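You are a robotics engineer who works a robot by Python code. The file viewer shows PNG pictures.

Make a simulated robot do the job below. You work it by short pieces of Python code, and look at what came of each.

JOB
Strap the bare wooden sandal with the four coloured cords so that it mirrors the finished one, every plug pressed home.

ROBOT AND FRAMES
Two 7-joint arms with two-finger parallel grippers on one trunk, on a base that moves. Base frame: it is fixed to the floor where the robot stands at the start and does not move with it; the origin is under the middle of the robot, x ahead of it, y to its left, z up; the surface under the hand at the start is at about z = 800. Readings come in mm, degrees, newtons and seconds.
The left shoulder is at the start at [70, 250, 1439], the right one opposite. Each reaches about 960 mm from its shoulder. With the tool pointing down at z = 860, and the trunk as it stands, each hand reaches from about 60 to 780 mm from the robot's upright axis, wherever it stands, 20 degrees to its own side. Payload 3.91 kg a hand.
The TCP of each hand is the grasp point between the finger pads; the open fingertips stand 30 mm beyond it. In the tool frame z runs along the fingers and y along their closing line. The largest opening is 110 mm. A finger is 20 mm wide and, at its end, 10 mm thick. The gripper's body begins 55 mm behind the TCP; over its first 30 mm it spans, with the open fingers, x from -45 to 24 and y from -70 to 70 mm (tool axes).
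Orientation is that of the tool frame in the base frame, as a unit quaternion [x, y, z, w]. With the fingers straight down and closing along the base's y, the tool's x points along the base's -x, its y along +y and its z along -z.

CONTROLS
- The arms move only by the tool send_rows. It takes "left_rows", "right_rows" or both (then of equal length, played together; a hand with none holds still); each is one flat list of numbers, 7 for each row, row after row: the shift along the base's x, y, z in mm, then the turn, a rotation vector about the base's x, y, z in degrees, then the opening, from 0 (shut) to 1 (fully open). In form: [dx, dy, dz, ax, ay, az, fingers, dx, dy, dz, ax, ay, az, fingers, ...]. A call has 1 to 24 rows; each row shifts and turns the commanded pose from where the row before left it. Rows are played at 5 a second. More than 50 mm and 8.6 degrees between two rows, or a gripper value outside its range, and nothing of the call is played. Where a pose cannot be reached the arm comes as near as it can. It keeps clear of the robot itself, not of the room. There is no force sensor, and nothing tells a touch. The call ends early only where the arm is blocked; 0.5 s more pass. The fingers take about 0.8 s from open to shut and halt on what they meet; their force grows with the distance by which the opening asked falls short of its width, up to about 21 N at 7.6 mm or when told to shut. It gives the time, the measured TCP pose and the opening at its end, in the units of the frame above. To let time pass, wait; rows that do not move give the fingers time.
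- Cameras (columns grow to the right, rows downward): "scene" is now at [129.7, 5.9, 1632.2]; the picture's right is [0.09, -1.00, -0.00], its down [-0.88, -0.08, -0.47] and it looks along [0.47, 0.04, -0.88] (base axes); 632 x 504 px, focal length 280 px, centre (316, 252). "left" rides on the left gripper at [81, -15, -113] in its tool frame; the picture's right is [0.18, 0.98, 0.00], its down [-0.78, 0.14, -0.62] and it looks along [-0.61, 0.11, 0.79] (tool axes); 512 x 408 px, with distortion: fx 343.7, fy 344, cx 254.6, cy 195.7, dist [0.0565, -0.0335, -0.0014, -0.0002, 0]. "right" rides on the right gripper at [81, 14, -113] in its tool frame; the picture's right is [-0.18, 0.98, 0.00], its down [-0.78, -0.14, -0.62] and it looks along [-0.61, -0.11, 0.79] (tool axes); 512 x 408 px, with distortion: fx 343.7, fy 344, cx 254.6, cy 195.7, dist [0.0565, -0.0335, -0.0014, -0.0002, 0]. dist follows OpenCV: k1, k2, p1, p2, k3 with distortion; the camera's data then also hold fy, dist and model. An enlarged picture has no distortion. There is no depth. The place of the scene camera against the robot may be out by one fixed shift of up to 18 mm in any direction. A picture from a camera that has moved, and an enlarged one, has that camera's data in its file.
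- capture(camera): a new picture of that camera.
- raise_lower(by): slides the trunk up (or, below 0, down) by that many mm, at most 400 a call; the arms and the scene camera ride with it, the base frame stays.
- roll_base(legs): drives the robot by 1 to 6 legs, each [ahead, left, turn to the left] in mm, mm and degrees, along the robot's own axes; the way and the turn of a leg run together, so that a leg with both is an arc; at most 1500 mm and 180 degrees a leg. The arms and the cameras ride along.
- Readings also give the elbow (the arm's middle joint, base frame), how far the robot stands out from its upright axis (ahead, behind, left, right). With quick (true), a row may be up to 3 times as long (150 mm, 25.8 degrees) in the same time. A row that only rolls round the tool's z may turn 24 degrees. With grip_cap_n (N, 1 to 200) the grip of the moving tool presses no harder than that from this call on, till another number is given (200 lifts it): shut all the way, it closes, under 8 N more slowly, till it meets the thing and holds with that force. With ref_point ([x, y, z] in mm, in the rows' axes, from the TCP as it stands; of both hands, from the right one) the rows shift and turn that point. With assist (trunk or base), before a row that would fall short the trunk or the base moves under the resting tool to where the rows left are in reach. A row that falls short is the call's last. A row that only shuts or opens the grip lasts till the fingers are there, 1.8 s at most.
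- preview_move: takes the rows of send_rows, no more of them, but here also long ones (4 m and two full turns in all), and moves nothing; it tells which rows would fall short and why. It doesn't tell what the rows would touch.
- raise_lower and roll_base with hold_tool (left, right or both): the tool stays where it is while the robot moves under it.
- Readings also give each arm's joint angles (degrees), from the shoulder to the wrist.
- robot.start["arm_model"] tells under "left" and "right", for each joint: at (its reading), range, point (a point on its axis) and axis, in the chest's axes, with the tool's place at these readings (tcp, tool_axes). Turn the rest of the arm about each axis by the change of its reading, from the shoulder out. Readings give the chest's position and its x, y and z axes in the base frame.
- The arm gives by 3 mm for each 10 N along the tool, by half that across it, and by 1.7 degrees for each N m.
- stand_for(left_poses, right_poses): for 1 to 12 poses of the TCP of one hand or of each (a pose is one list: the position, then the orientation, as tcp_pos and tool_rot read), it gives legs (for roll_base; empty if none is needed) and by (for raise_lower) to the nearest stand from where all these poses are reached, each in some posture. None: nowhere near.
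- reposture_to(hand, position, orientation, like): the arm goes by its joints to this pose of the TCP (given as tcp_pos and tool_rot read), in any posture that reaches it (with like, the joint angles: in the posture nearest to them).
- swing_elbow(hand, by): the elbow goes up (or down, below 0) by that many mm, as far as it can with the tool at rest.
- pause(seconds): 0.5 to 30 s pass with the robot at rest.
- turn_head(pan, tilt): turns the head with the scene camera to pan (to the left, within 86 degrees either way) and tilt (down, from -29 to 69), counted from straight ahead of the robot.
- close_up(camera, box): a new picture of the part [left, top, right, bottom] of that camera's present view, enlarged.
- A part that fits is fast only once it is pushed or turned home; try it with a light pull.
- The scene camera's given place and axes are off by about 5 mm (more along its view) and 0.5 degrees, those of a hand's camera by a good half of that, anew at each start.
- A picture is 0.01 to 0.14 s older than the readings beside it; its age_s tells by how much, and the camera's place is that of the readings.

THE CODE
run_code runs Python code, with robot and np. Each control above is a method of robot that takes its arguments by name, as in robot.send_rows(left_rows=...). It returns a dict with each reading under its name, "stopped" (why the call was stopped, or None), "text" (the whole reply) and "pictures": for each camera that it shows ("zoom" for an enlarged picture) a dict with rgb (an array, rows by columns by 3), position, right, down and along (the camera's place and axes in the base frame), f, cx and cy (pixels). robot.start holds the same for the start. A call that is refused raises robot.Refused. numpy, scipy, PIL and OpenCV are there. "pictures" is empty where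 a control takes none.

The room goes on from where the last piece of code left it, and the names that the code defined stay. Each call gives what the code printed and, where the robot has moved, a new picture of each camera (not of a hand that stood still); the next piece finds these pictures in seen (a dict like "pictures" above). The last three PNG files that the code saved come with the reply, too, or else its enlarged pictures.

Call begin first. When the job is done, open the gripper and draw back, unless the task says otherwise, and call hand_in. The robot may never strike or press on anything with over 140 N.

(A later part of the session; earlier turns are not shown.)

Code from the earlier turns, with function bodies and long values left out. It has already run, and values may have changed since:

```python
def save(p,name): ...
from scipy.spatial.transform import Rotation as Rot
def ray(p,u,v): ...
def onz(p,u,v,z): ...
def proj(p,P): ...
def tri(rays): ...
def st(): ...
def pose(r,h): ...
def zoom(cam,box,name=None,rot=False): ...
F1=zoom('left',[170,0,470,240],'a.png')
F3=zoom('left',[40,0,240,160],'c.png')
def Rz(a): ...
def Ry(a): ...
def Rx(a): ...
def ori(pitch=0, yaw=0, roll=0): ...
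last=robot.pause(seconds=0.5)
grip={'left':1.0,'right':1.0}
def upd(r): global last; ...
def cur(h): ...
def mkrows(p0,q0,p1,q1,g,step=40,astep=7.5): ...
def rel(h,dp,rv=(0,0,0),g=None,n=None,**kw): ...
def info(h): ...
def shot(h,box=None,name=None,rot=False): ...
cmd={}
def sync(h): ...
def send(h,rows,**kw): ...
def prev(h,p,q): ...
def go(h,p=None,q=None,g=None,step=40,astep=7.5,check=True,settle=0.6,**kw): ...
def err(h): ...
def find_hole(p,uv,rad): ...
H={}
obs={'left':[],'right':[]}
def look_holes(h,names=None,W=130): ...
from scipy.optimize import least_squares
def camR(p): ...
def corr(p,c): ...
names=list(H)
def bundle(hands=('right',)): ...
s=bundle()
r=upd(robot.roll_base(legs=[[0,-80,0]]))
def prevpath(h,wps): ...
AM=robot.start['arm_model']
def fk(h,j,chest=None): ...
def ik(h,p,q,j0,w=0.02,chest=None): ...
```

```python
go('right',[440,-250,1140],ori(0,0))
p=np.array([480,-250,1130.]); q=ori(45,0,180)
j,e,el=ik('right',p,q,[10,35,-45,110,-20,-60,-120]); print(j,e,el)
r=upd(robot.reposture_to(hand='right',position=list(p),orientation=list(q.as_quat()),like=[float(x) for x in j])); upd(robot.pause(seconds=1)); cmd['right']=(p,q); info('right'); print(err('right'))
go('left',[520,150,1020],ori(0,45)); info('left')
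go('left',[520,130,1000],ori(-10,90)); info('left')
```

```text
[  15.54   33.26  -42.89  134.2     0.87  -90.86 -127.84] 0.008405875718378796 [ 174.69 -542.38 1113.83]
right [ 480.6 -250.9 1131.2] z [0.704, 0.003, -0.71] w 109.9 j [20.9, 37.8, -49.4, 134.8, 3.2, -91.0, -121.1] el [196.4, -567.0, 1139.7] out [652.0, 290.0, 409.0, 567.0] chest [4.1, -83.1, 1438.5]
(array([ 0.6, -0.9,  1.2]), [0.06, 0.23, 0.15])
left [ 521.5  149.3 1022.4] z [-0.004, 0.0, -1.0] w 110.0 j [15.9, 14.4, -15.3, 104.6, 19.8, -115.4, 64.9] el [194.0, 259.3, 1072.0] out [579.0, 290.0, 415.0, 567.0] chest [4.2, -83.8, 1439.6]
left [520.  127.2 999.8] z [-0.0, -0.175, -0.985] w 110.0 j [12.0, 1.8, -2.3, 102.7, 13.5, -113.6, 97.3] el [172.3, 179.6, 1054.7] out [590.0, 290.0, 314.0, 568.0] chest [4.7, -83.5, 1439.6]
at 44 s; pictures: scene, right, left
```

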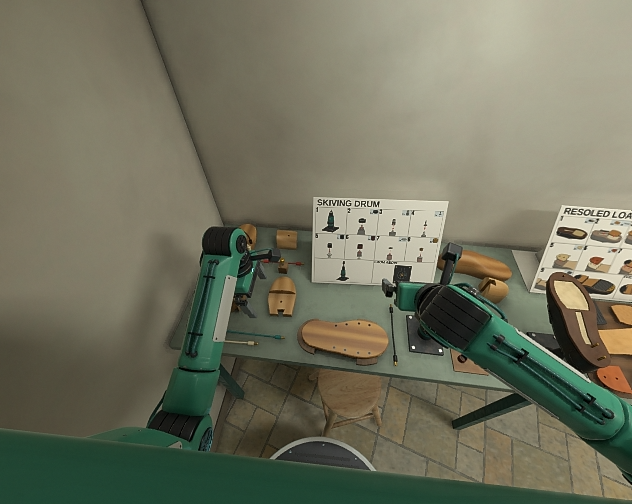

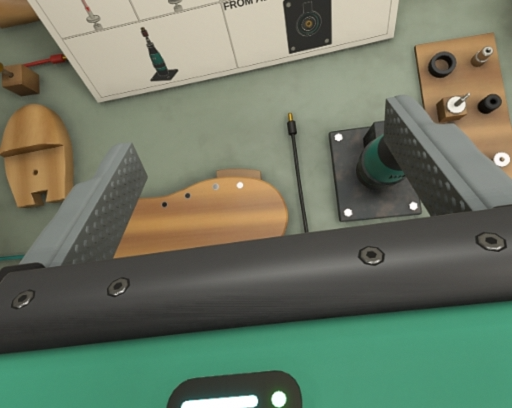

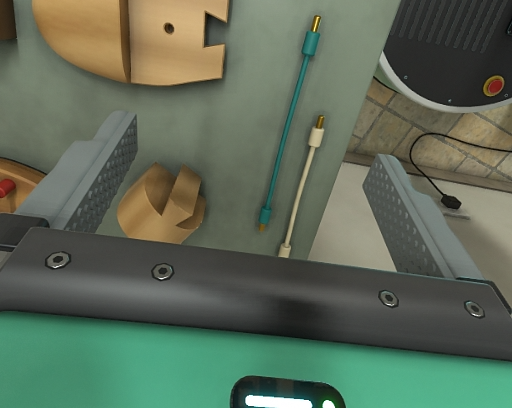

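```python
go('right',[470,-300,1130],ori(45,0,180))
for p,q in [([490,-60,950],ori(-55,90)),([490,-130,900],ori(-60,90)),([480,-130,920],ori(-55,65)),([480,-140,930],ori(-30,90)),([470,-130,920],ori(-55,115))]:
    go('left',p,q,settle=1.0); print(err('left')); print(look_holes('left'))
info('left')
```

```text
(array([-0.9, -1. ,  2.8]), [0.53, 0.18, -0.18])
{'n1': [440.6, -191.2, 827.7], 'n2': [438.8, -159.2, 827.7], 'n3': [443.8, -121.4, 827.7], 'n4': [448.4, -89.7, 827.7], 'f1': [526.9, -194.5, 827.7], 'f2': [529.7, -162.7, 827.7], 'f3': [523.6, -124.5, 827.7], 'f4': [516.6, -92.3, 827.7]}
(array([ 1.6, -1.2,  0.7]), [0.49, 0.08, 0.14])
{'n1': [441.6, -190.7, 827.7], 'n2': [439.8, -158.7, 827.7], 'f1': [527.8, -194.0, 827.7], 'f2': [530.6, -162.2, 827.7], 'f3': [524.5, -124.1, 827.7]}
(array([ 0.2, -2.2,  0.7]), [-0.08, 0.09, 0.2])
{'n1': [442.5, -191.3, 827.7], 'n2': [440.7, -159.2, 827.7], 'n3': [445.9, -121.4, 827.7], 'f2': [532.0, -162.7, 827.7]}
(array([0.2, 0.2, 2.5]), [0.0, -0.04, -0.16])
{'n1': [440.8, -191.8, 827.7], 'n2': [439.0, -159.7, 827.7], 'n3': [444.1, -121.9, 827.7], 'n4': [448.6, -90.0, 827.7], 'f1': [527.5, -195.0, 827.7], 'f2': [530.3, -163.1, 827.7], 'f3': [524.1, -124.8, 827.7], 'f4': [517.0, -92.6, 827.7]}
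(array([ 0. , -3.1,  1.8]), [0.28, -0.01, -0.2])
{'n1': [440.8, -192.4, 827.7], 'n2': [439.0, -160.5, 827.7], 'f1': [526.9, -195.8, 827.7], 'f2': [529.7, -164.0, 827.7], 'f3': [523.6, -126.0, 827.7]}
left [ 470.  -133.1  921.8] z [0.344, -0.741, -0.577] w 110.0 j [-6.6, -8.9, -14.5, 95.3, 37.4, -60.2, 115.2] el [44.4, 99.0, 1047.1] out [542.0, 290.0, 316.0, 618.0] chest [2.9, -84.8, 1440.0]
at 58 s; pictures: scene, right, left, 177_zoom.png, 178_zoom.png, 179_zoom.png
```

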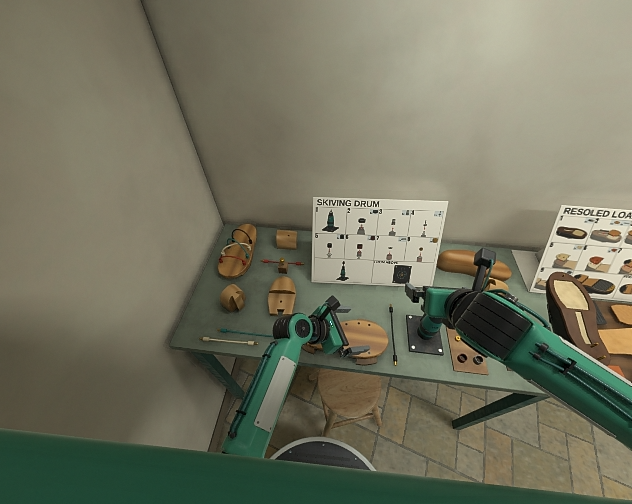

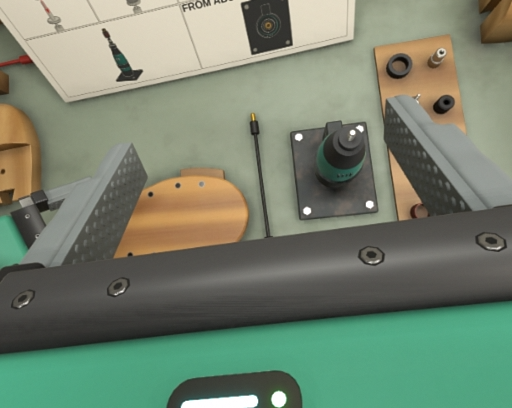

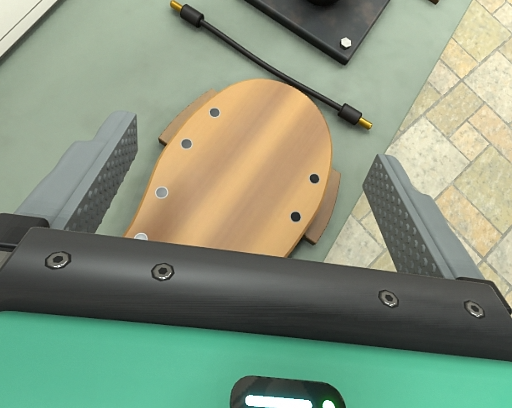

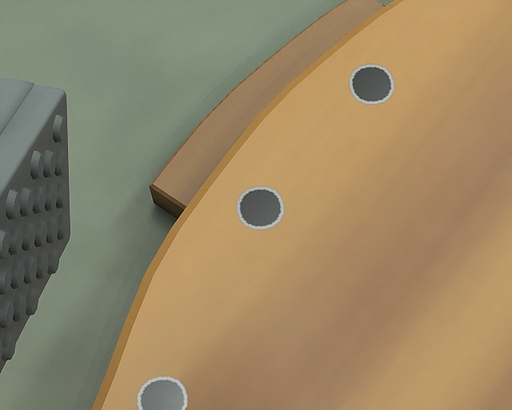

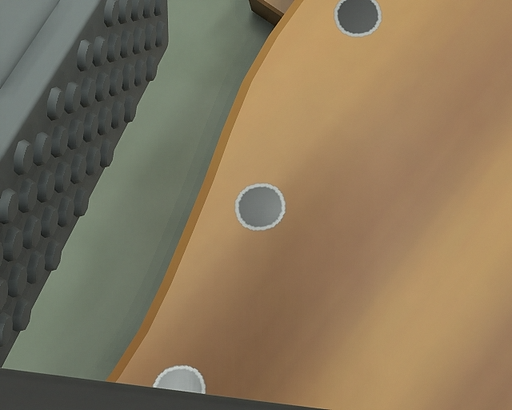

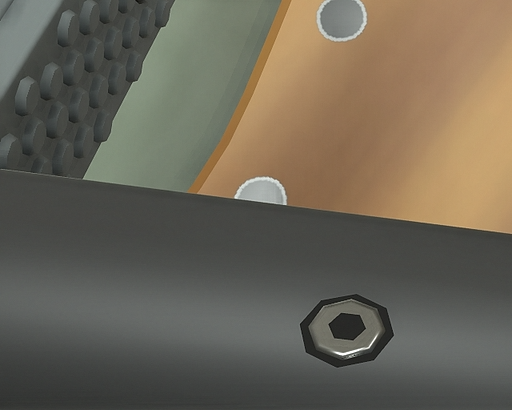

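```python
def bundle2():
    hands=('right','left')
    keys={}
    for h in hands:
        for n,uv,z,ax in obs[h]:
            keys.setdefault((h,)+tuple(np.round(z['position'],1)),len(keys))
    def res(x):
        out=[]
        for j,h in enumerate(hands):
            c=x[17+6*j:23+6*j]
            for n,uv,z,ax in obs[h]:
                k=keys[(h,)+tuple(np.round(z['position'],1))]
                i=names.index(n); P=np.array([x[2*i],x[2*i+1],x[16]])
                zz=corr(z,c+x[29+6*k:35+6*k])
                e=(proj(zz,P)-uv)/z['f']*np.linalg.norm(P-zz['position'])
                out+=list(e/0.08)
            out+=list(c[:3]/2.5)+list(c[3:]/0.3)
        for k in range(len(keys)):
            out+=list(x[29+6*k:32+6*k]/0.7)+list(x[32+6*k:35+6*k]/0.1)
        return np.array(out)
    x0=np.r_[np.array([H[n][:2] for n in names]).ravel(),828,np.zeros(12+6*len(keys))]
    return least_squares(res,x0,loss='soft_l1')
s=bundle2(); print(s.x[:16].reshape(-1,2),s.x[16],s.x[17:23],s.x[23:29],np.sqrt(np.mean(s.fun**2))); print(s.x[29:].reshape(-1,6))
T1=shot('left',[70,90,200,194],'a.png'); T2=shot('left',[340,135,470,239],'b.png')
T3=shot('scene',[310,310,390,374],'c.png')
```

```text
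[[ 441.44 -193.84]
 [ 439.45 -161.68]
 [ 444.37 -123.75]
 [ 448.8   -91.82]
 [ 528.24 -196.72]
 [ 530.95 -164.73]
 [ 524.58 -126.41]
 [ 517.38  -94.11]] 827.3223347690775 [-0.88  1.91  6.26  0.17 -0.04  0.12] [ 0.22 -2.22 -0.41 -0.07 -0.05 -0.27] 0.36203240536232845
[[-0.28  0.35  0.54  0.02 -0.01 -0.02]
 [ 0.44  0.24  0.15 -0.02  0.03  0.06]
 [-0.12  0.11 -0.74 -0.02 -0.03  0.03]
 [ 0.52 -0.57 -0.5   0.03  0.04 -0.04]
 [-0.63 -0.09  0.81  0.01 -0.03 -0.02]
 [-0.3   0.01 -0.25 -0.01 -0.01 -0.02]
 [ 0.17 -0.36  0.16  0.01  0.02  0.01]
 [ 0.29 -0.41  0.97  0.01  0.02 -0.02]
 [-0.05 -0.    0.05 -0.01 -0.01  0.05]
 [-0.09  0.82 -0.98 -0.02 -0.02 -0.03]]
at 58 s; pictures: a.png, b.png, c.png
```

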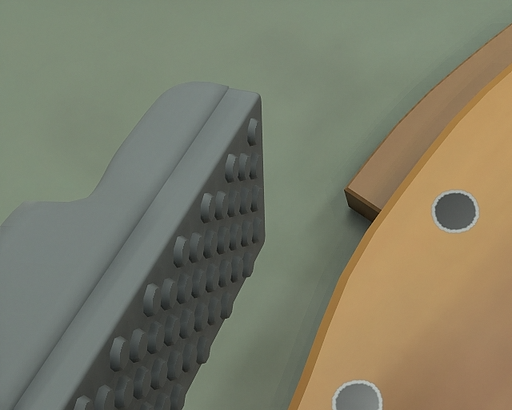

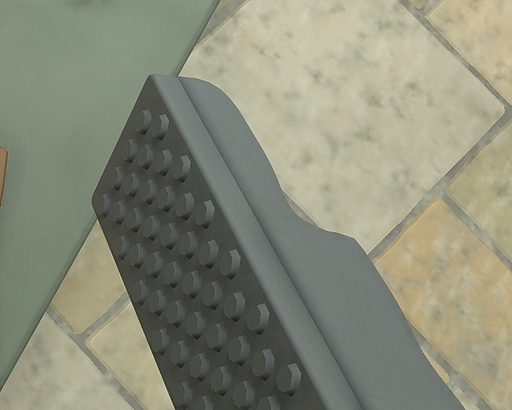

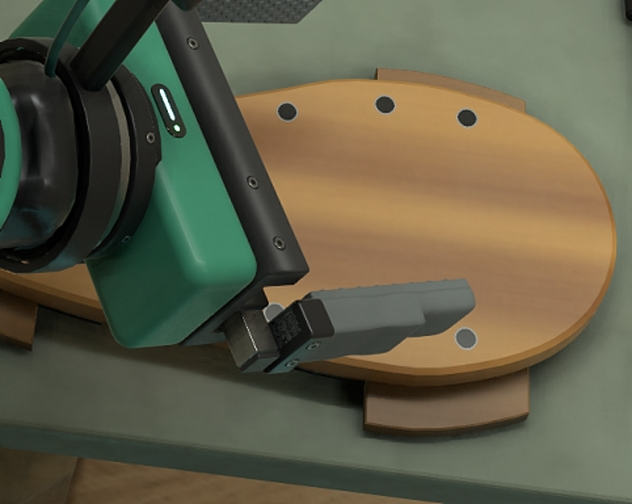

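```python
for i,n in enumerate(names): H[n]=np.array([s.x[2*i],s.x[2*i+1],s.x[16]])
CC={'right':s.x[17:23].copy(),'left':s.x[23:29].copy()}
# nominal camera in the tool frame (mean of the reported ones)
NOM={}
for h in('left','right'):
    ps=[];qs=[]
    for n,uv,z,ax in obs[h]:
        p,q=z['poses'][h]; ps.append(q.inv().apply(np.array(z['position'])-p)); qs.append((q.inv()*camR(z)).as_quat())
    NOM[h]=(np.mean(ps,0),Rot.from_quat(qs).mean()); print(h,NOM[h][0],np.round(NOM[h][1].as_matrix().T,3).tolist())
NOM['left']=(np.array([81,-15,-113.]),NOM['left'][1]); NOM['right']=(np.array([81,14.5,-113.]),NOM['right'][1])
def intool(p,c=None):
    h=p['cam']; q=dict(p); M=NOM[h][1].as_matrix()
    q['position']=NOM[h][0]; q['right'],q['down'],q['along']=M[:,0],M[:,1],M[:,2]
    return corr(q,CC[h] if c is None else c)
def ony(p,u,v,y):
    o,d=ray(p,u,v); return o+d*(y-o[1])/d[1]
for c in(np.zeros(6),None):
    print([ony(intool(T1,c),*uv,-55) for uv in[(261,94),(265,242),(75,405)]])
    print([ony(intool(T2,c),*uv,55) for uv in[(149,75),(92,203),(335,405),(173,405)]])
T3=shot('right',[60,120,190,224],'a.png'); T4=shot('right',[350,80,480,184],'b.png')
```

```text
left [  80.28  -15.26 -113.24] [[0.179, 0.984, -0.0], [-0.776, 0.141, -0.615], [-0.605, 0.11, 0.789]]
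right [  81.53   14.86 -112.45] [[-0.178, 0.984, -0.0], [-0.776, -0.14, -0.615], [-0.605, -0.109, 0.789]]
[array([  6.12, -55.  ,  31.85]), array([-13.52, -55.  ,  31.69]), array([  4.99, -55.  , -24.83])]
[array([ 9.76, 55.  , 23.92]), array([-8.7 , 55.  , 23.39]), array([ 10.66,  55.  , -31.08]), array([ -9.09,  55.  , -11.59])]
[array([  8.48, -55.  ,  31.21]), array([-11.12, -55.  ,  31.23]), array([  7.1, -55. , -24.5])]
[array([11.35, 55.  , 25.81]), array([-7.14, 55.  , 25.13]), array([ 12.54,  55.  , -29.7 ]), array([ -7.31,  55.  , -10.18])]
at 58 s; pictures: a.png, b.png
```

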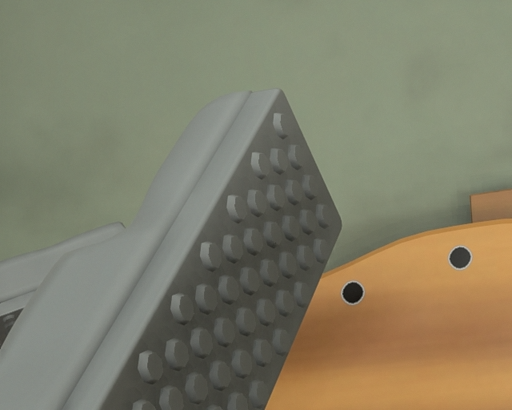

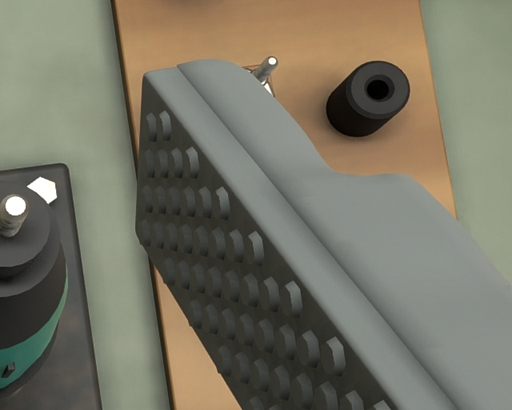

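```python
tips=[(T1,(261,94),1,-1),(T1,(265,242),-1,-1),(T2,(149,75),1,1),(T2,(92,203),-1,1),(T3,(282,91),1,-1),(T3,(342,228),-1,-1),(T4,(144,74),1,1),(T4,(136,232),-1,1)]
def bundle3():
    hands=('right','left')
    keys={}
    for h in hands:
        for n,uv,z,ax in obs[h]:
            keys.setdefault((h,)+tuple(np.round(z['position'],1)),len(keys))
    def res(x):
        out=[]
        for j,h in enumerate(hands):
            c=x[17+6*j:23+6*j]
            for n,uv,z,ax in obs[h]:
                k=keys[(h,)+tuple(np.round(z['position'],1))]
                i=names.index(n); P=np.array([x[2*i],x[2*i+1],x[16]])
                zz=corr(z,c+x[29+6*k:35+6*k])
                e=(proj(zz,P)-uv)/z['f']*np.linalg.norm(P-zz['position'])
                out+=list(e/0.08)
            out+=list(c[:3]/2.5)+list(c[3:]/0.3)
        for k in range(len(keys)):
            out+=list(x[29+6*k:32+6*k]/0.7)+list(x[32+6*k:35+6*k]/0.1)
        a,b,zt=x[-3:]
        out+=[(a-9.7)/0.5,(b-55.3)/0.5,(zt-29.7)/0.5]
        for T,uv,sx,sy in tips:
            j=hands.index(T['cam']); zz=intool(T,x[17+6*j:23+6*j])
            out+=list((proj(zz,[sx*a,sy*b,zt])-uv)/2)
        return np.array(out)
    x0=np.r_[s.x[:29+6*len(keys)],9.7,55.3,29.7]
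    return least_squares(res,x0,loss='soft_l1')
s3=bundle3(); print(s3.x[:16].reshape(-1,2),s3.x[16],s3.x[17:23],s3.x[23:29],s3.x[-3:],s3.fun[-16:]); print(s3.x[29:-3].reshape(-1,6))
```

```text
[[ 442.38 -193.9 ]
 [ 440.48 -161.8 ]
 [ 445.49 -123.96]
 [ 449.99  -92.1 ]
 [ 529.02 -196.99]
 [ 531.8  -165.08]
 [ 525.55 -126.81]
 [ 518.44  -94.55]] 826.9403690903958 [-1.01  2.17  7.69  0.16 -0.1   0.27] [-1.13 -2.73  0.15 -0.1  -0.01 -0.15] [ 9.58 55.51 29.39] [-0.37  0.42 -0.28  0.12  0.71 -0.11 -0.3  -0.89 -0.25 -0.56  0.58 -1.31 -0.24  0.3  -0.05  1.09]
[[-0.09  0.6   0.33  0.01  0.   -0.03]
 [ 0.73  0.42  0.1  -0.02  0.03  0.04]
 [ 0.03  0.49 -1.06 -0.04 -0.01  0.03]
 [ 0.29 -0.55 -0.71  0.02  0.02 -0.07]
 [-1.21 -0.31  0.32  0.02 -0.04 -0.04]
 [-0.29 -0.01 -0.01 -0.01 -0.01 -0.01]
 [ 0.33 -0.22  0.33  0.    0.03  0.02]
 [ 0.36  0.06  1.01 -0.02  0.03 -0.02]
 [ 0.07 -0.06  0.16 -0.   -0.01  0.07]
 [ 0.2   0.65 -0.66 -0.02  0.   -0.02]]
at 58 s; pictures: none, as the robot has not moved
```

```python
for i,n in enumerate(names): H[n]=np.array([s3.x[2*i],s3.x[2*i+1],s3.x[16]])
CC={'right':s3.x[17:23].copy(),'left':s3.x[23:29].copy()}
def cshot(h,box=None,name=None):
    p=shot(h,box,name)
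    return corr(p,CC[h]) if h in CC else p
go('left',[520,50,1020],ori(-20,90))
go('left',[730,110,1000],ori(0,90)); info('left')
go('left',[760,130,940],ori(0,90),settle=1); info('left')
B1=cshot('left',[100,0,420,255],'a.png')
B0=cshot('scene',[250,225,330,289],'b.png')
```

```text
left [729.5 104.8 999.6] z [0.0, 0.0, -1.0] w 110.0 j [46.1, 7.1, -26.7, 54.5, 23.6, -95.3, 107.0] el [369.7, 207.6, 1174.6] out [799.0, 290.0, 366.0, 618.0] chest [5.3, -83.3, 1439.2]
left [759.5 125.5 938.4] z [0.0, 0.0, -1.0] w 110.0 j [52.6, 3.6, -26.4, 30.8, 23.0, -80.5, 100.1] el [400.1, 180.9, 1212.1] out [830.0, 290.0, 339.0, 618.0] chest [5.1, -83.7, 1439.2]
at 66 s; pictures: scene, left, a.png, b.png
```

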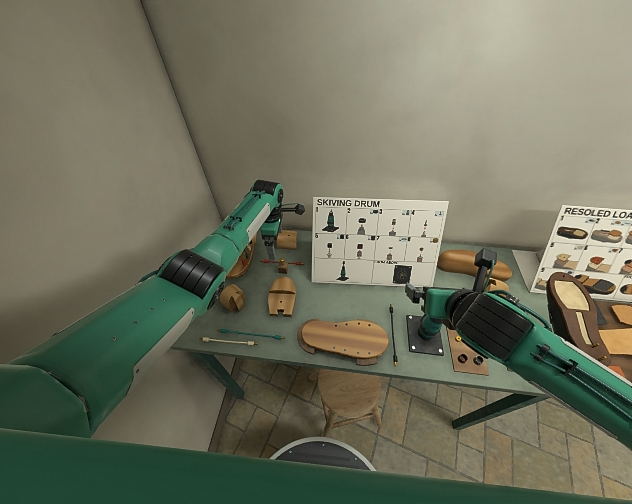

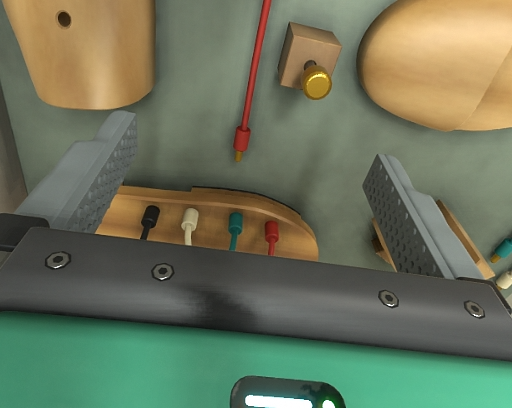

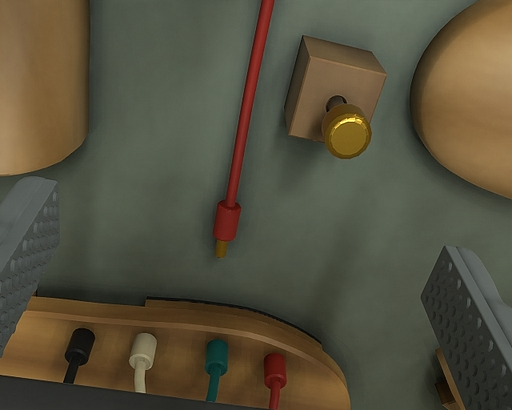

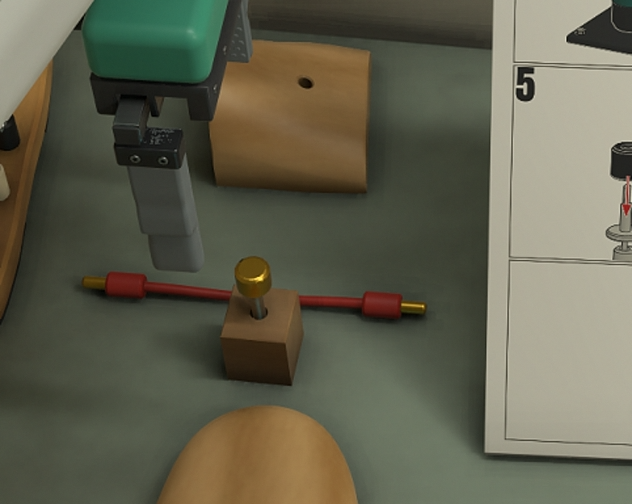

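```python
F3c=corr(F3,CC['left']); F1c=corr(F1,CC['left'])
for n,a,b in [('tip',(470,230),(219,256)),('front',(441,224),(225,236)),('back',(397,216),(229,206)),('brass',(172,150),(347,138))]:
    print(n,tri([ray(F3c,*a),ray(B1,*b)]))
for uv in[(470,230),(441,224),(397,216),(118,163),(66,156),(33,150)]: print(onz(F3c,*uv,806))
print('plug dia',np.linalg.norm(onz(F3c,420,203,806)-onz(F3c,419,238,806)))
print('scene',onz(B0,83,283,806),onz(B0,425,309,806),'poster',onz(B0,485,455,800))
sc=seen['scene']
for z in(900,950,1000,1050): print(onz(sc,313,197,z))
for u,v,n in[(314,283,'pl'),(435,288,'pr')]: print(n,onz(sc,u,v,800))
```

```text
tip (array([763.38, 197.49, 806.53]), [0.042070158030536854, 0.042070158030494846])
front (array([762.58, 185.73, 806.4 ]), [0.5934994981954932, 0.5934994981955036])
back (array([762.93, 168.75, 806.17]), [0.19163018816119928, 0.1916301881610363])
brass (array([731.1 , 105.56, 866.12]), [0.0410315958272416, 0.04103159582730248])
[763.63 197.5  806.  ]
[763.27 186.03 806.  ]
[763.16 168.83 806.  ]
[761.63  64.25 806.  ]
[762.45  45.42 806.  ]
[762.38  33.66 806.  ]
plug dia 14.038832780580783
scene [783.73 193.23 806.  ] [782.28  26.1  806.  ] poster [705.46 -10.28 800.  ]
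[1064.41   16.96  900.  ]
[1003.13   10.72  950.  ]
[ 941.85    4.49 1000.  ]
[ 880.58   -1.74 1050.  ]
pl [705.31 -19.55 800.  ]
pr [ 721.36 -451.27  800.  ]
at 66 s; pictures: none, as the robot has not moved
```

```python
go('right',[430,-330,1110],ori(30,0,180)); info('right')
r=upd(robot.raise_lower(by=-110,hold_tool='left')); upd(robot.pause(seconds=1)); sync('right'); cmd['left']=(np.array([760,130,940.]),ori(0,90)); info('right'); info('left'); print(err('left'))
go('left',[763,177,870],ori(0,90),g=0.3,settle=1); info('left')
B2=cshot('left',[170,80,340,216],'a.png')
print(B2['poses']['left'][0])
```

```text
right [ 430.8 -329.7 1109.5] z [0.5, 0.001, -0.866] w 109.9 j [15.3, 52.6, -41.1, 139.1, 24.2, -89.2, -120.7] el [153.4, -644.6, 1199.4] out [830.0, 290.0, 339.0, 642.0] chest [4.9, -85.1, 1438.5]
right [ 429.3 -328.4 1000.3] z [0.5, 0.001, -0.866] w 109.9 j [15.3, 52.5, -41.2, 139.0, 24.1, -89.2, -120.7] el [150.9, -643.2, 1085.4] out [829.0, 290.0, 370.0, 642.0] chest [5.4, -82.6, 1330.1]
left [759.7 125.5 941. ] z [0.0, 0.0, -1.0] w 110.0 j [52.4, 7.6, -25.8, 50.2, 24.9, -97.6, 104.4] el [395.2, 210.1, 1101.1] out [829.0, 290.0, 370.0, 642.0] chest [5.4, -82.6, 1330.1]
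(array([-0.3, -4.5,  1. ]), [0.0, 0.0, -0.16])
left [757.8 175.8 869.1] z [0.0, 0.006, -1.0] w 32.9 j [51.0, 9.3, -24.9, 40.4, 24.6, -87.5, 98.4] el [389.2, 221.4, 1096.2] out [815.0, 290.0, 378.0, 642.0] chest [5.4, -82.5, 1330.1]
[757.8 175.8 869.1]
at 73 s; pictures: scene, right, left, a.png
```

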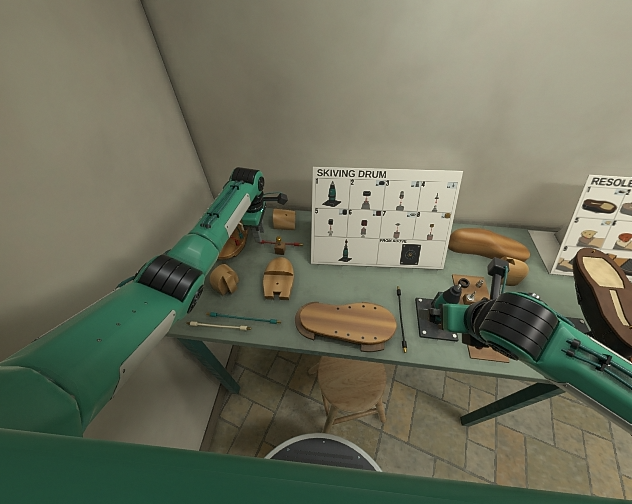

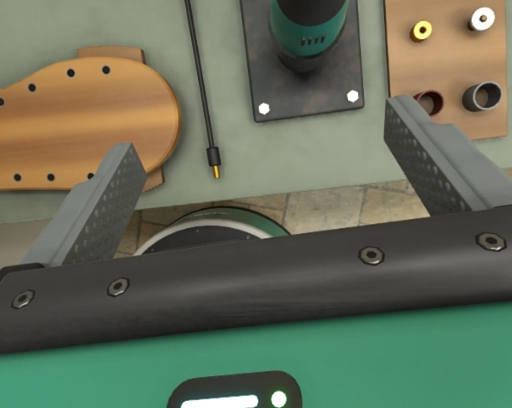

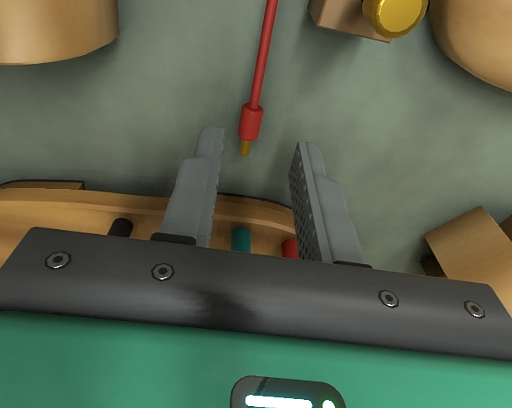

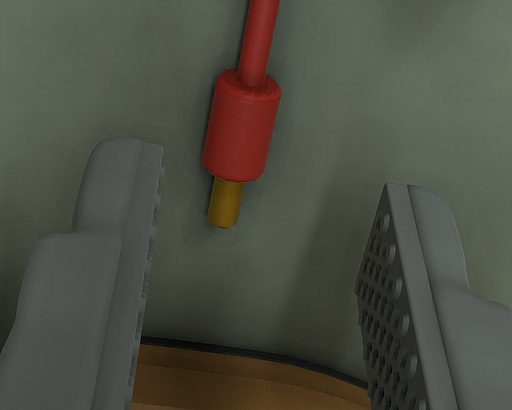

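```python
for uv in[(223,222),(232,172),(250,88),(265,0)]: print(onz(B2,*uv,806.5))
print(B2['position'], cur('left')[0]+cur('left')[1].apply(intool(B2)['position']))
for i in range(4):
    rel('left',[1.5 if i<2 else 0,0,-2 if i>=2 else 0]); upd(robot.pause(seconds=0.8)); 
    b=cshot('left'); print(cur('left')[0],err('left')[0],b['position']-cur('left')[1].apply(intool(b)['position']))
```

```text
[762.64 196.78 806.5 ]
[762.72 185.82 806.5 ]
[762.35 168.9  806.5 ]
[762.63 153.11 806.5 ]
[775.38  92.68 977.99] [774.17  92.33 979.83]
[761.9 175.7 869.3] [-2.6 -1.3 -0.7] [762.   175.95 868.76]
[763.6 175.6 868.6] [-2.4 -1.4 -1.4] [763.11 174.16 868.76]
[764.8 174.4 867.1] [-1.2 -2.6 -0.9] [764.31 175.65 866.86]
[763.6 173.6 865.9] [-2.4 -3.4 -0.1] [764.61 174.46 864.06]
at 78 s; pictures: scene, left
```

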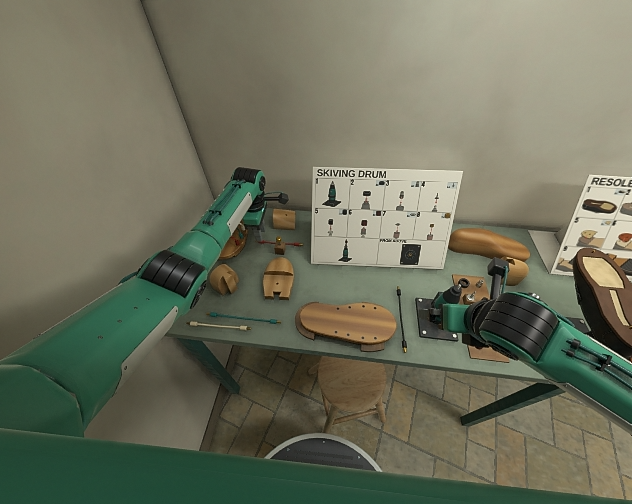

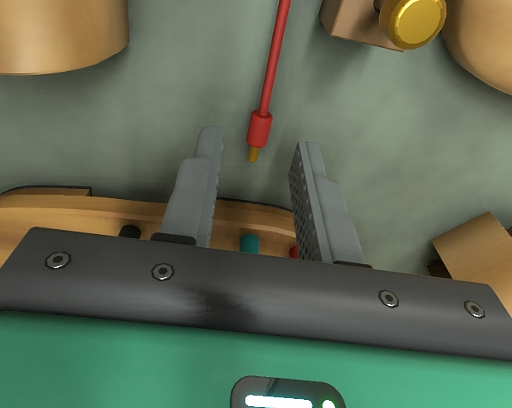

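```python
def where(h):
    b=cshot(h); p,q=cur(h)
    raw=robot.capture(camera=h)['pictures'][h]
    p2=np.array(raw['position'])-q.apply(NOM[h][0])
    return (p+p2)/2,q
def wait(t=0.6): return upd(robot.pause(seconds=t))
rel('left',[-1.2,3,-20]); wait(); print(where('left')[0])
rel('left',[0,0,-12]); wait(); print(where('left')[0])
shot('left',[170,80,340,216],'a.png')
rel('left',[0,0,0],g=0); wait(); info('left')
shot('left',[170,80,340,216],'b.png')
rel('left',[0,0,40],n=4); wait(); info('left')
shot('scene',[230,190,330,270],'c.png')
```

```text
[763.84 176.36 844.98]
[764.59 174.81 832.28]
left [765.7 174.2 833. ] z [-0.003, 0.006, -1.0] w 10.8 j [53.7, 6.6, -24.9, 28.8, 23.8, -79.8, 95.9] el [402.0, 207.2, 1110.1] out [821.0, 290.0, 358.0, 642.0] chest [5.5, -82.5, 1330.1]
left [765.  176.5 872.1] z [-0.003, 0.003, -1.0] w 10.8 j [52.2, 8.6, -24.3, 38.7, 23.9, -87.3, 97.8] el [394.3, 218.1, 1102.1] out [821.0, 290.0, 373.0, 642.0] chest [5.5, -82.5, 1330.1]
at 84 s; pictures: scene, left, a.png, b.png, c.png
```

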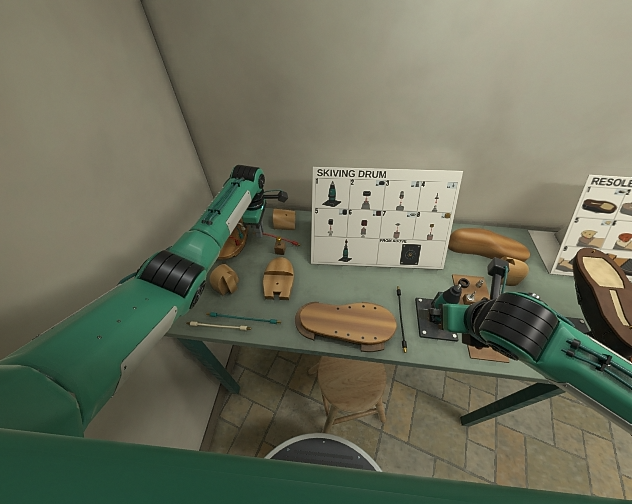

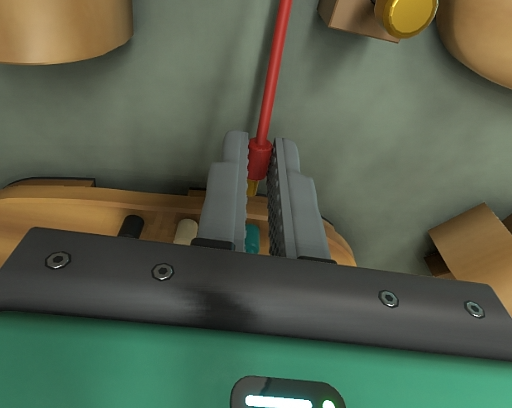

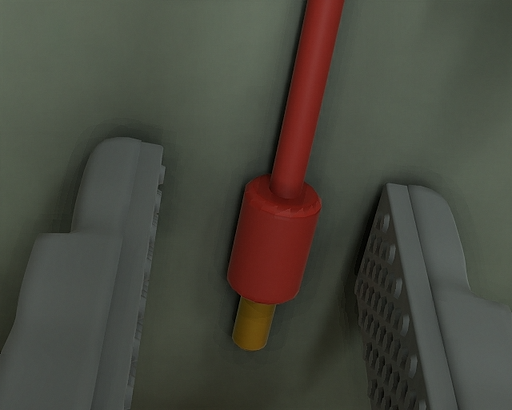

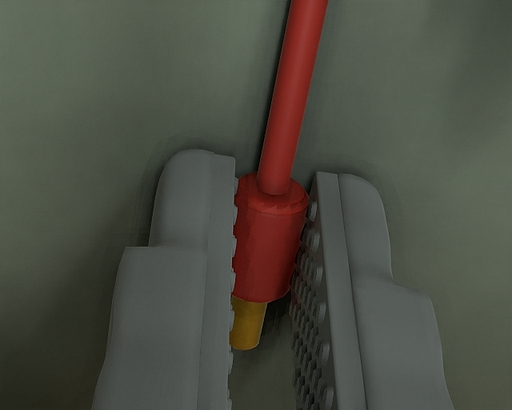

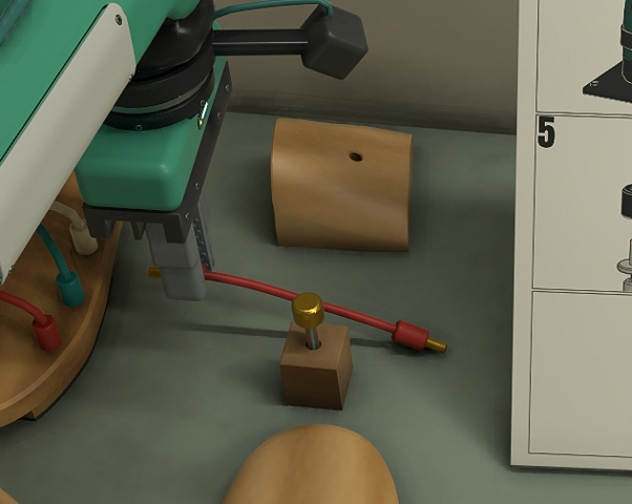

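```python
rel('left',[0,0,125],n=6); wait(1.5); info('left')
C0=shot('scene',[230,150,350,246],'a.png')
```

```text
left [761.5 177.2 996.6] z [-0.003, 0.003, -1.0] w 10.8 j [54.5, 12.1, -23.6, 55.0, 26.6, -104.3, 101.8] el [402.0, 245.8, 1115.6] out [818.0, 290.0, 400.0, 642.0] chest [4.7, -83.1, 1328.4]
at 87 s; pictures: scene, left, a.png
```

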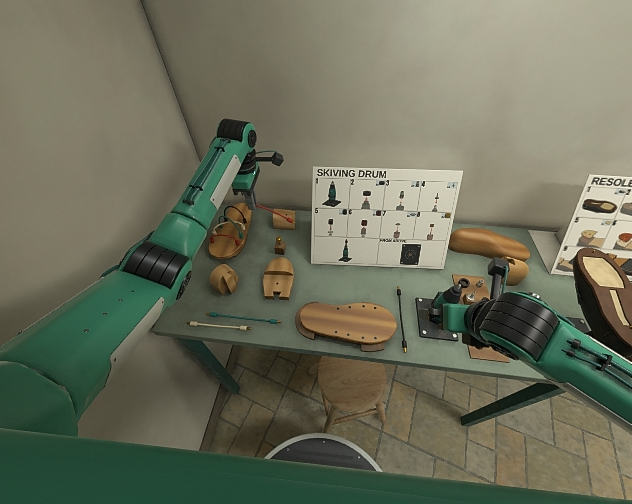

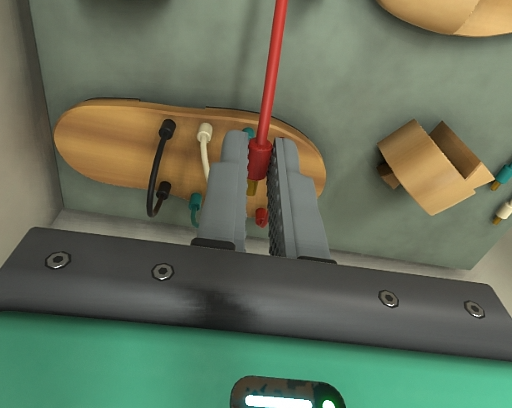

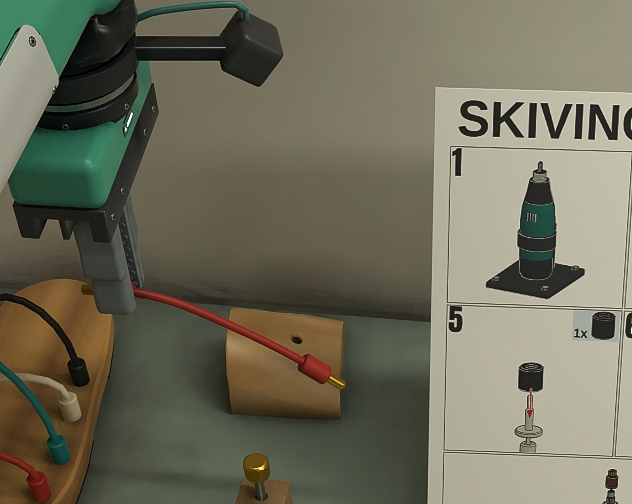

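```python
go('left',[680,150,985],ori(0,90),step=30,settle=0)
go('left',[602,20,950],ori(-5,90),step=30,settle=0)
go('left',[602,-20,900],ori(0,90),step=20); info('left')
shot('scene',[280,210,420,322],'a.png')
```

```text
left [600.6 -23.2 898.9] z [0.001, 0.004, -1.0] w 10.8 j [31.8, 2.3, -32.9, 81.9, 19.0, -107.2, 123.6] el [294.9, 173.7, 1000.6] out [656.0, 290.0, 329.0, 642.0] chest [3.2, -85.6, 1329.4]
at 93 s; pictures: scene, left, a.png
```

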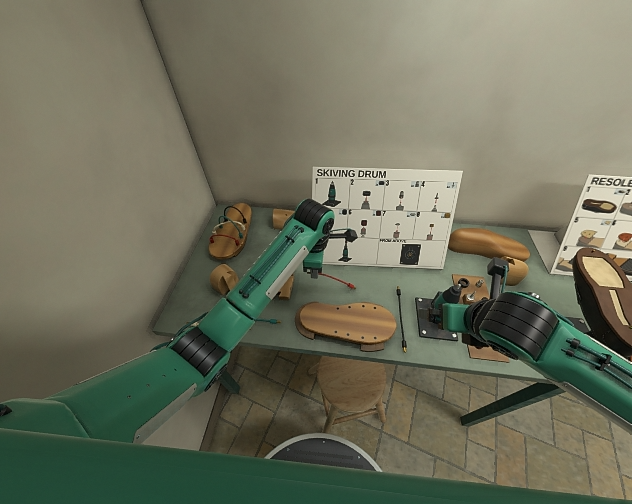

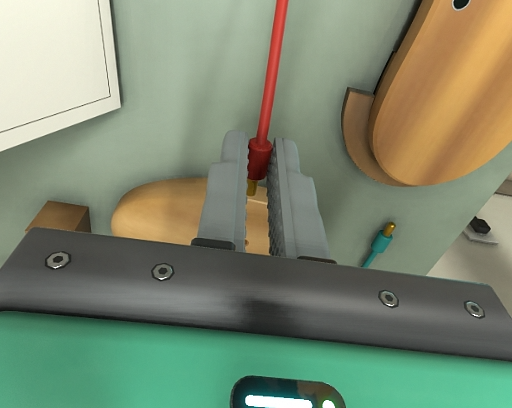

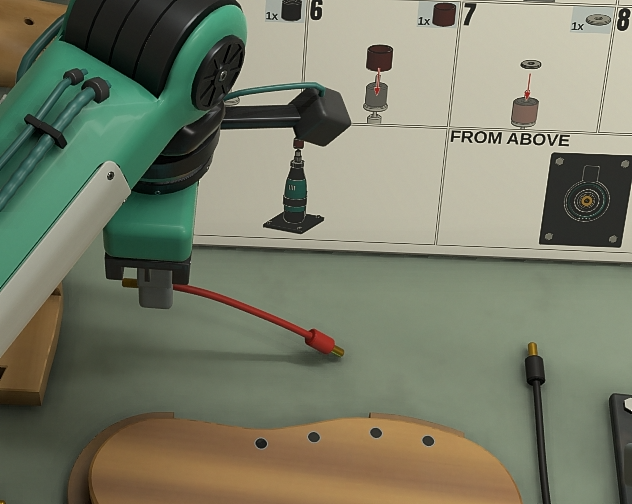

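```python
rel('left',[0,12,-66],n=8); wait(); print(where('left')[0])
rel('left',[0,0,0],g=0.3); wait()
rel('left',[0,0,70],n=3); wait()
go('left',[560,120,1000],ori(-30,90)); info('left')
r=upd(robot.raise_lower(by=110,hold_tool='left')); wait(1); sync('right'); sync('left'); info('left'); info('right')
shot('scene',[280,240,420,352],'a.png')
```

```text
[598.09 -10.49 833.81]
left [559.7 117.1 998.3] z [-0.002, -0.499, -0.867] w 32.7 j [25.5, 25.4, -16.7, 101.9, 62.0, -103.2, 122.8] el [245.3, 332.5, 1006.5] out [617.0, 290.0, 494.0, 641.0] chest [5.0, -82.3, 1329.0]
left [560.8 116.7 997.8] z [-0.002, -0.499, -0.867] w 32.7 j [19.6, 24.5, -19.7, 92.8, 57.5, -91.8, 113.3] el [209.8, 325.3, 1096.6] out [617.0, 290.0, 488.0, 641.0] chest [3.3, -82.9, 1435.4]
right [ 430.  -329.  1109.6] z [0.5, -0.001, -0.866] w 109.9 j [15.6, 52.5, -41.1, 139.0, 24.4, -89.5, -120.8] el [153.1, -642.1, 1196.4] out [617.0, 290.0, 488.0, 641.0] chest [3.3, -82.9, 1435.4]
at 104 s; pictures: scene, right, left, a.png
```

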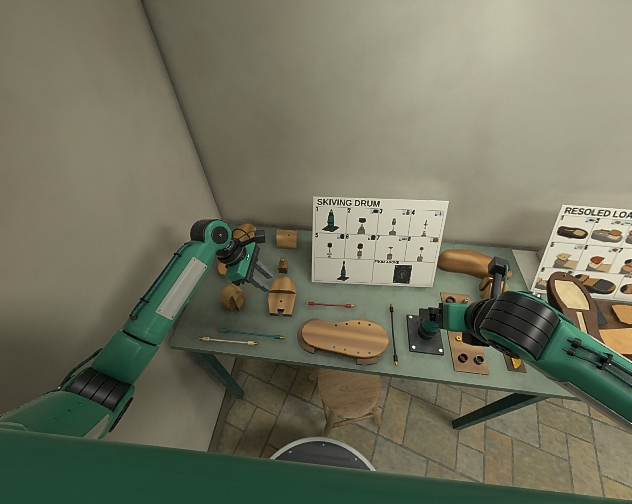

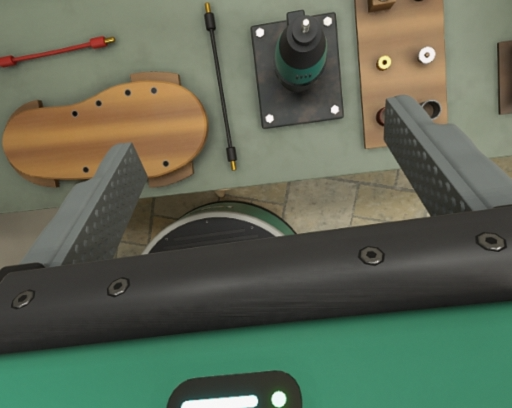

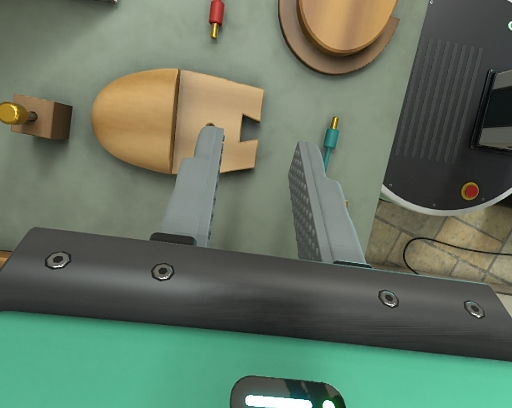

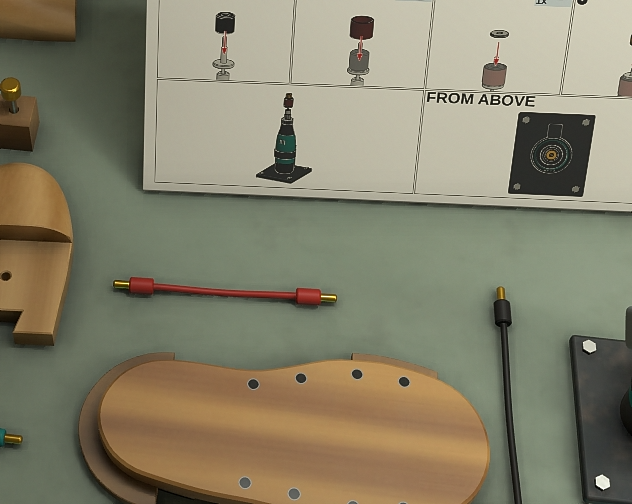

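```python
def unit(v): v=np.array(v,float); return v/np.linalg.norm(v)
def frame(d,s,phi):
    # d: pin direction; s: approach direction across the plug; camera on the cord side
    d=unit(d); s=np.array(s,float); s=unit(s-(s@d)*d); c,sn=np.cos(np.radians(phi)),np.sin(np.radians(phi))
    z=c*d+sn*s; x=-sn*d+c*s
    return Rot.from_matrix(np.array([x,np.cross(z,x),z]).T)
def pickpose(front,d,phi=75,gap=3.0,table=799.5,clear=1.0):
    d=unit([d[0],d[1],0]); q=frame(d,[0,0,-1],phi); c,sn=np.cos(np.radians(phi)),np.sin(np.radians(phi))
    p=np.array(front,float)-d*(gap+30*c+10*sn); p[2]=table+clear+30*sn+10*c
    return p,q
sr=corr(seen['right'],CC['right'])
print(onz(sr,116,39,806.5),onz(sr,104,41,806.5),onz(sr,90,43,806.5))
p,q=pickpose([600,-150,806.5],[0,-1,0]); print(p,(q*ori(15,-90).inv()).magnitude())
go('right',[500,-230,1080],ori(10,-135)); 
go('right',p+[0,0,150],q,g=0.3); info('right')
go('right',p+[0,0,40],q,settle=1); info('right')
G1=cshot('right',[170,60,340,196],'a.png')
```

```text
[ 599.82 -156.33  806.5 ] [ 600.18 -140.91  806.5 ] [ 600.97 -122.9   806.5 ]
[ 600.   -129.58  832.07] 1.1449174941446927e-16
Traceback (most recent call last):
  File "code27", line 16, in <module>
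    go('right',p+[0,0,150],q,g=0.3); info('right')
    ~~^^^^^^^^^^^^^^^^^^^^^^^^^^^^^
  File "code9", line 28, in go
    raise RuntimeError(t)
RuntimeError: right hand would fall short: row 2, 3, 4 (row 2: joint 7 at its end (1 is at the shoulder); short by 7.0 mm and 2.0 degrees; another posture of the arm reaches the last pose; with assist the robot looks for a place from which the rows are in reach)
at 107 s; pictures: scene, right
```

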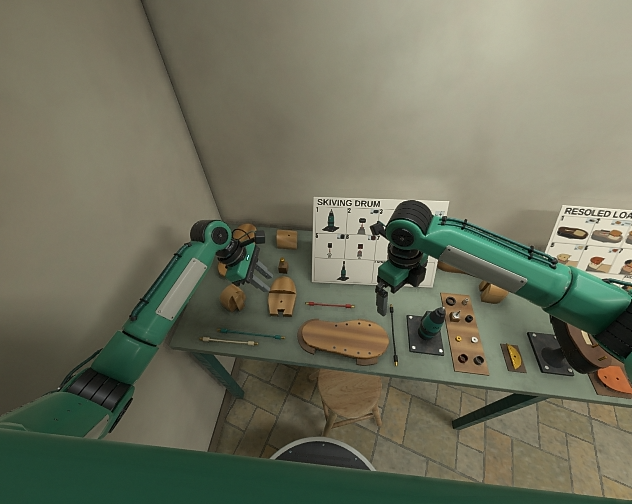

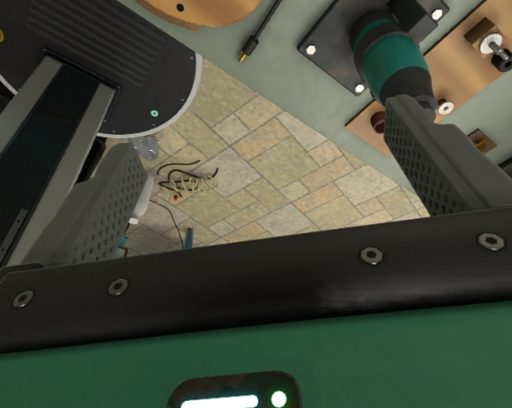

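```python
p,q=pickpose([600,-2,806.5],[0,1,0]); print(p)
go('right',[530,-180,1030],ori(0,150),g=0.3,settle=0); info('right')
go('right',p+[0,0,130],q,settle=0); info('right')
go('right',p+[0,0,35],q,settle=1); info('right')
G1=cshot('right',[170,40,340,176],'a.png')
```

```text
[600.   -22.42 832.07]
right [ 529.4 -179.7 1030.3] z [0.001, -0.002, -1.0] w 33.3 j [49.2, 28.2, -70.0, 99.9, 54.6, -94.0, -86.0] el [347.4, -506.0, 1208.4] out [617.0, 290.0, 489.0, 500.0] chest [4.6, -83.4, 1438.6]
right [599.5 -23.2 964.5] z [-0.003, 0.258, -0.966] w 33.3 j [42.9, 4.7, -58.3, 70.0, 47.3, -80.6, -40.3] el [351.4, -350.3, 1153.9] out [656.0, 290.0, 490.0, 349.0] chest [4.3, -81.9, 1438.3]
right [600.7 -22.5 868.8] z [-0.001, 0.259, -0.966] w 33.3 j [39.9, 0.7, -59.5, 54.9, 45.8, -69.1, -47.8] el [334.6, -320.5, 1137.4] out [657.0, 290.0, 490.0, 324.0] chest [4.2, -81.6, 1438.3]
at 115 s; pictures: scene, right, a.png
```

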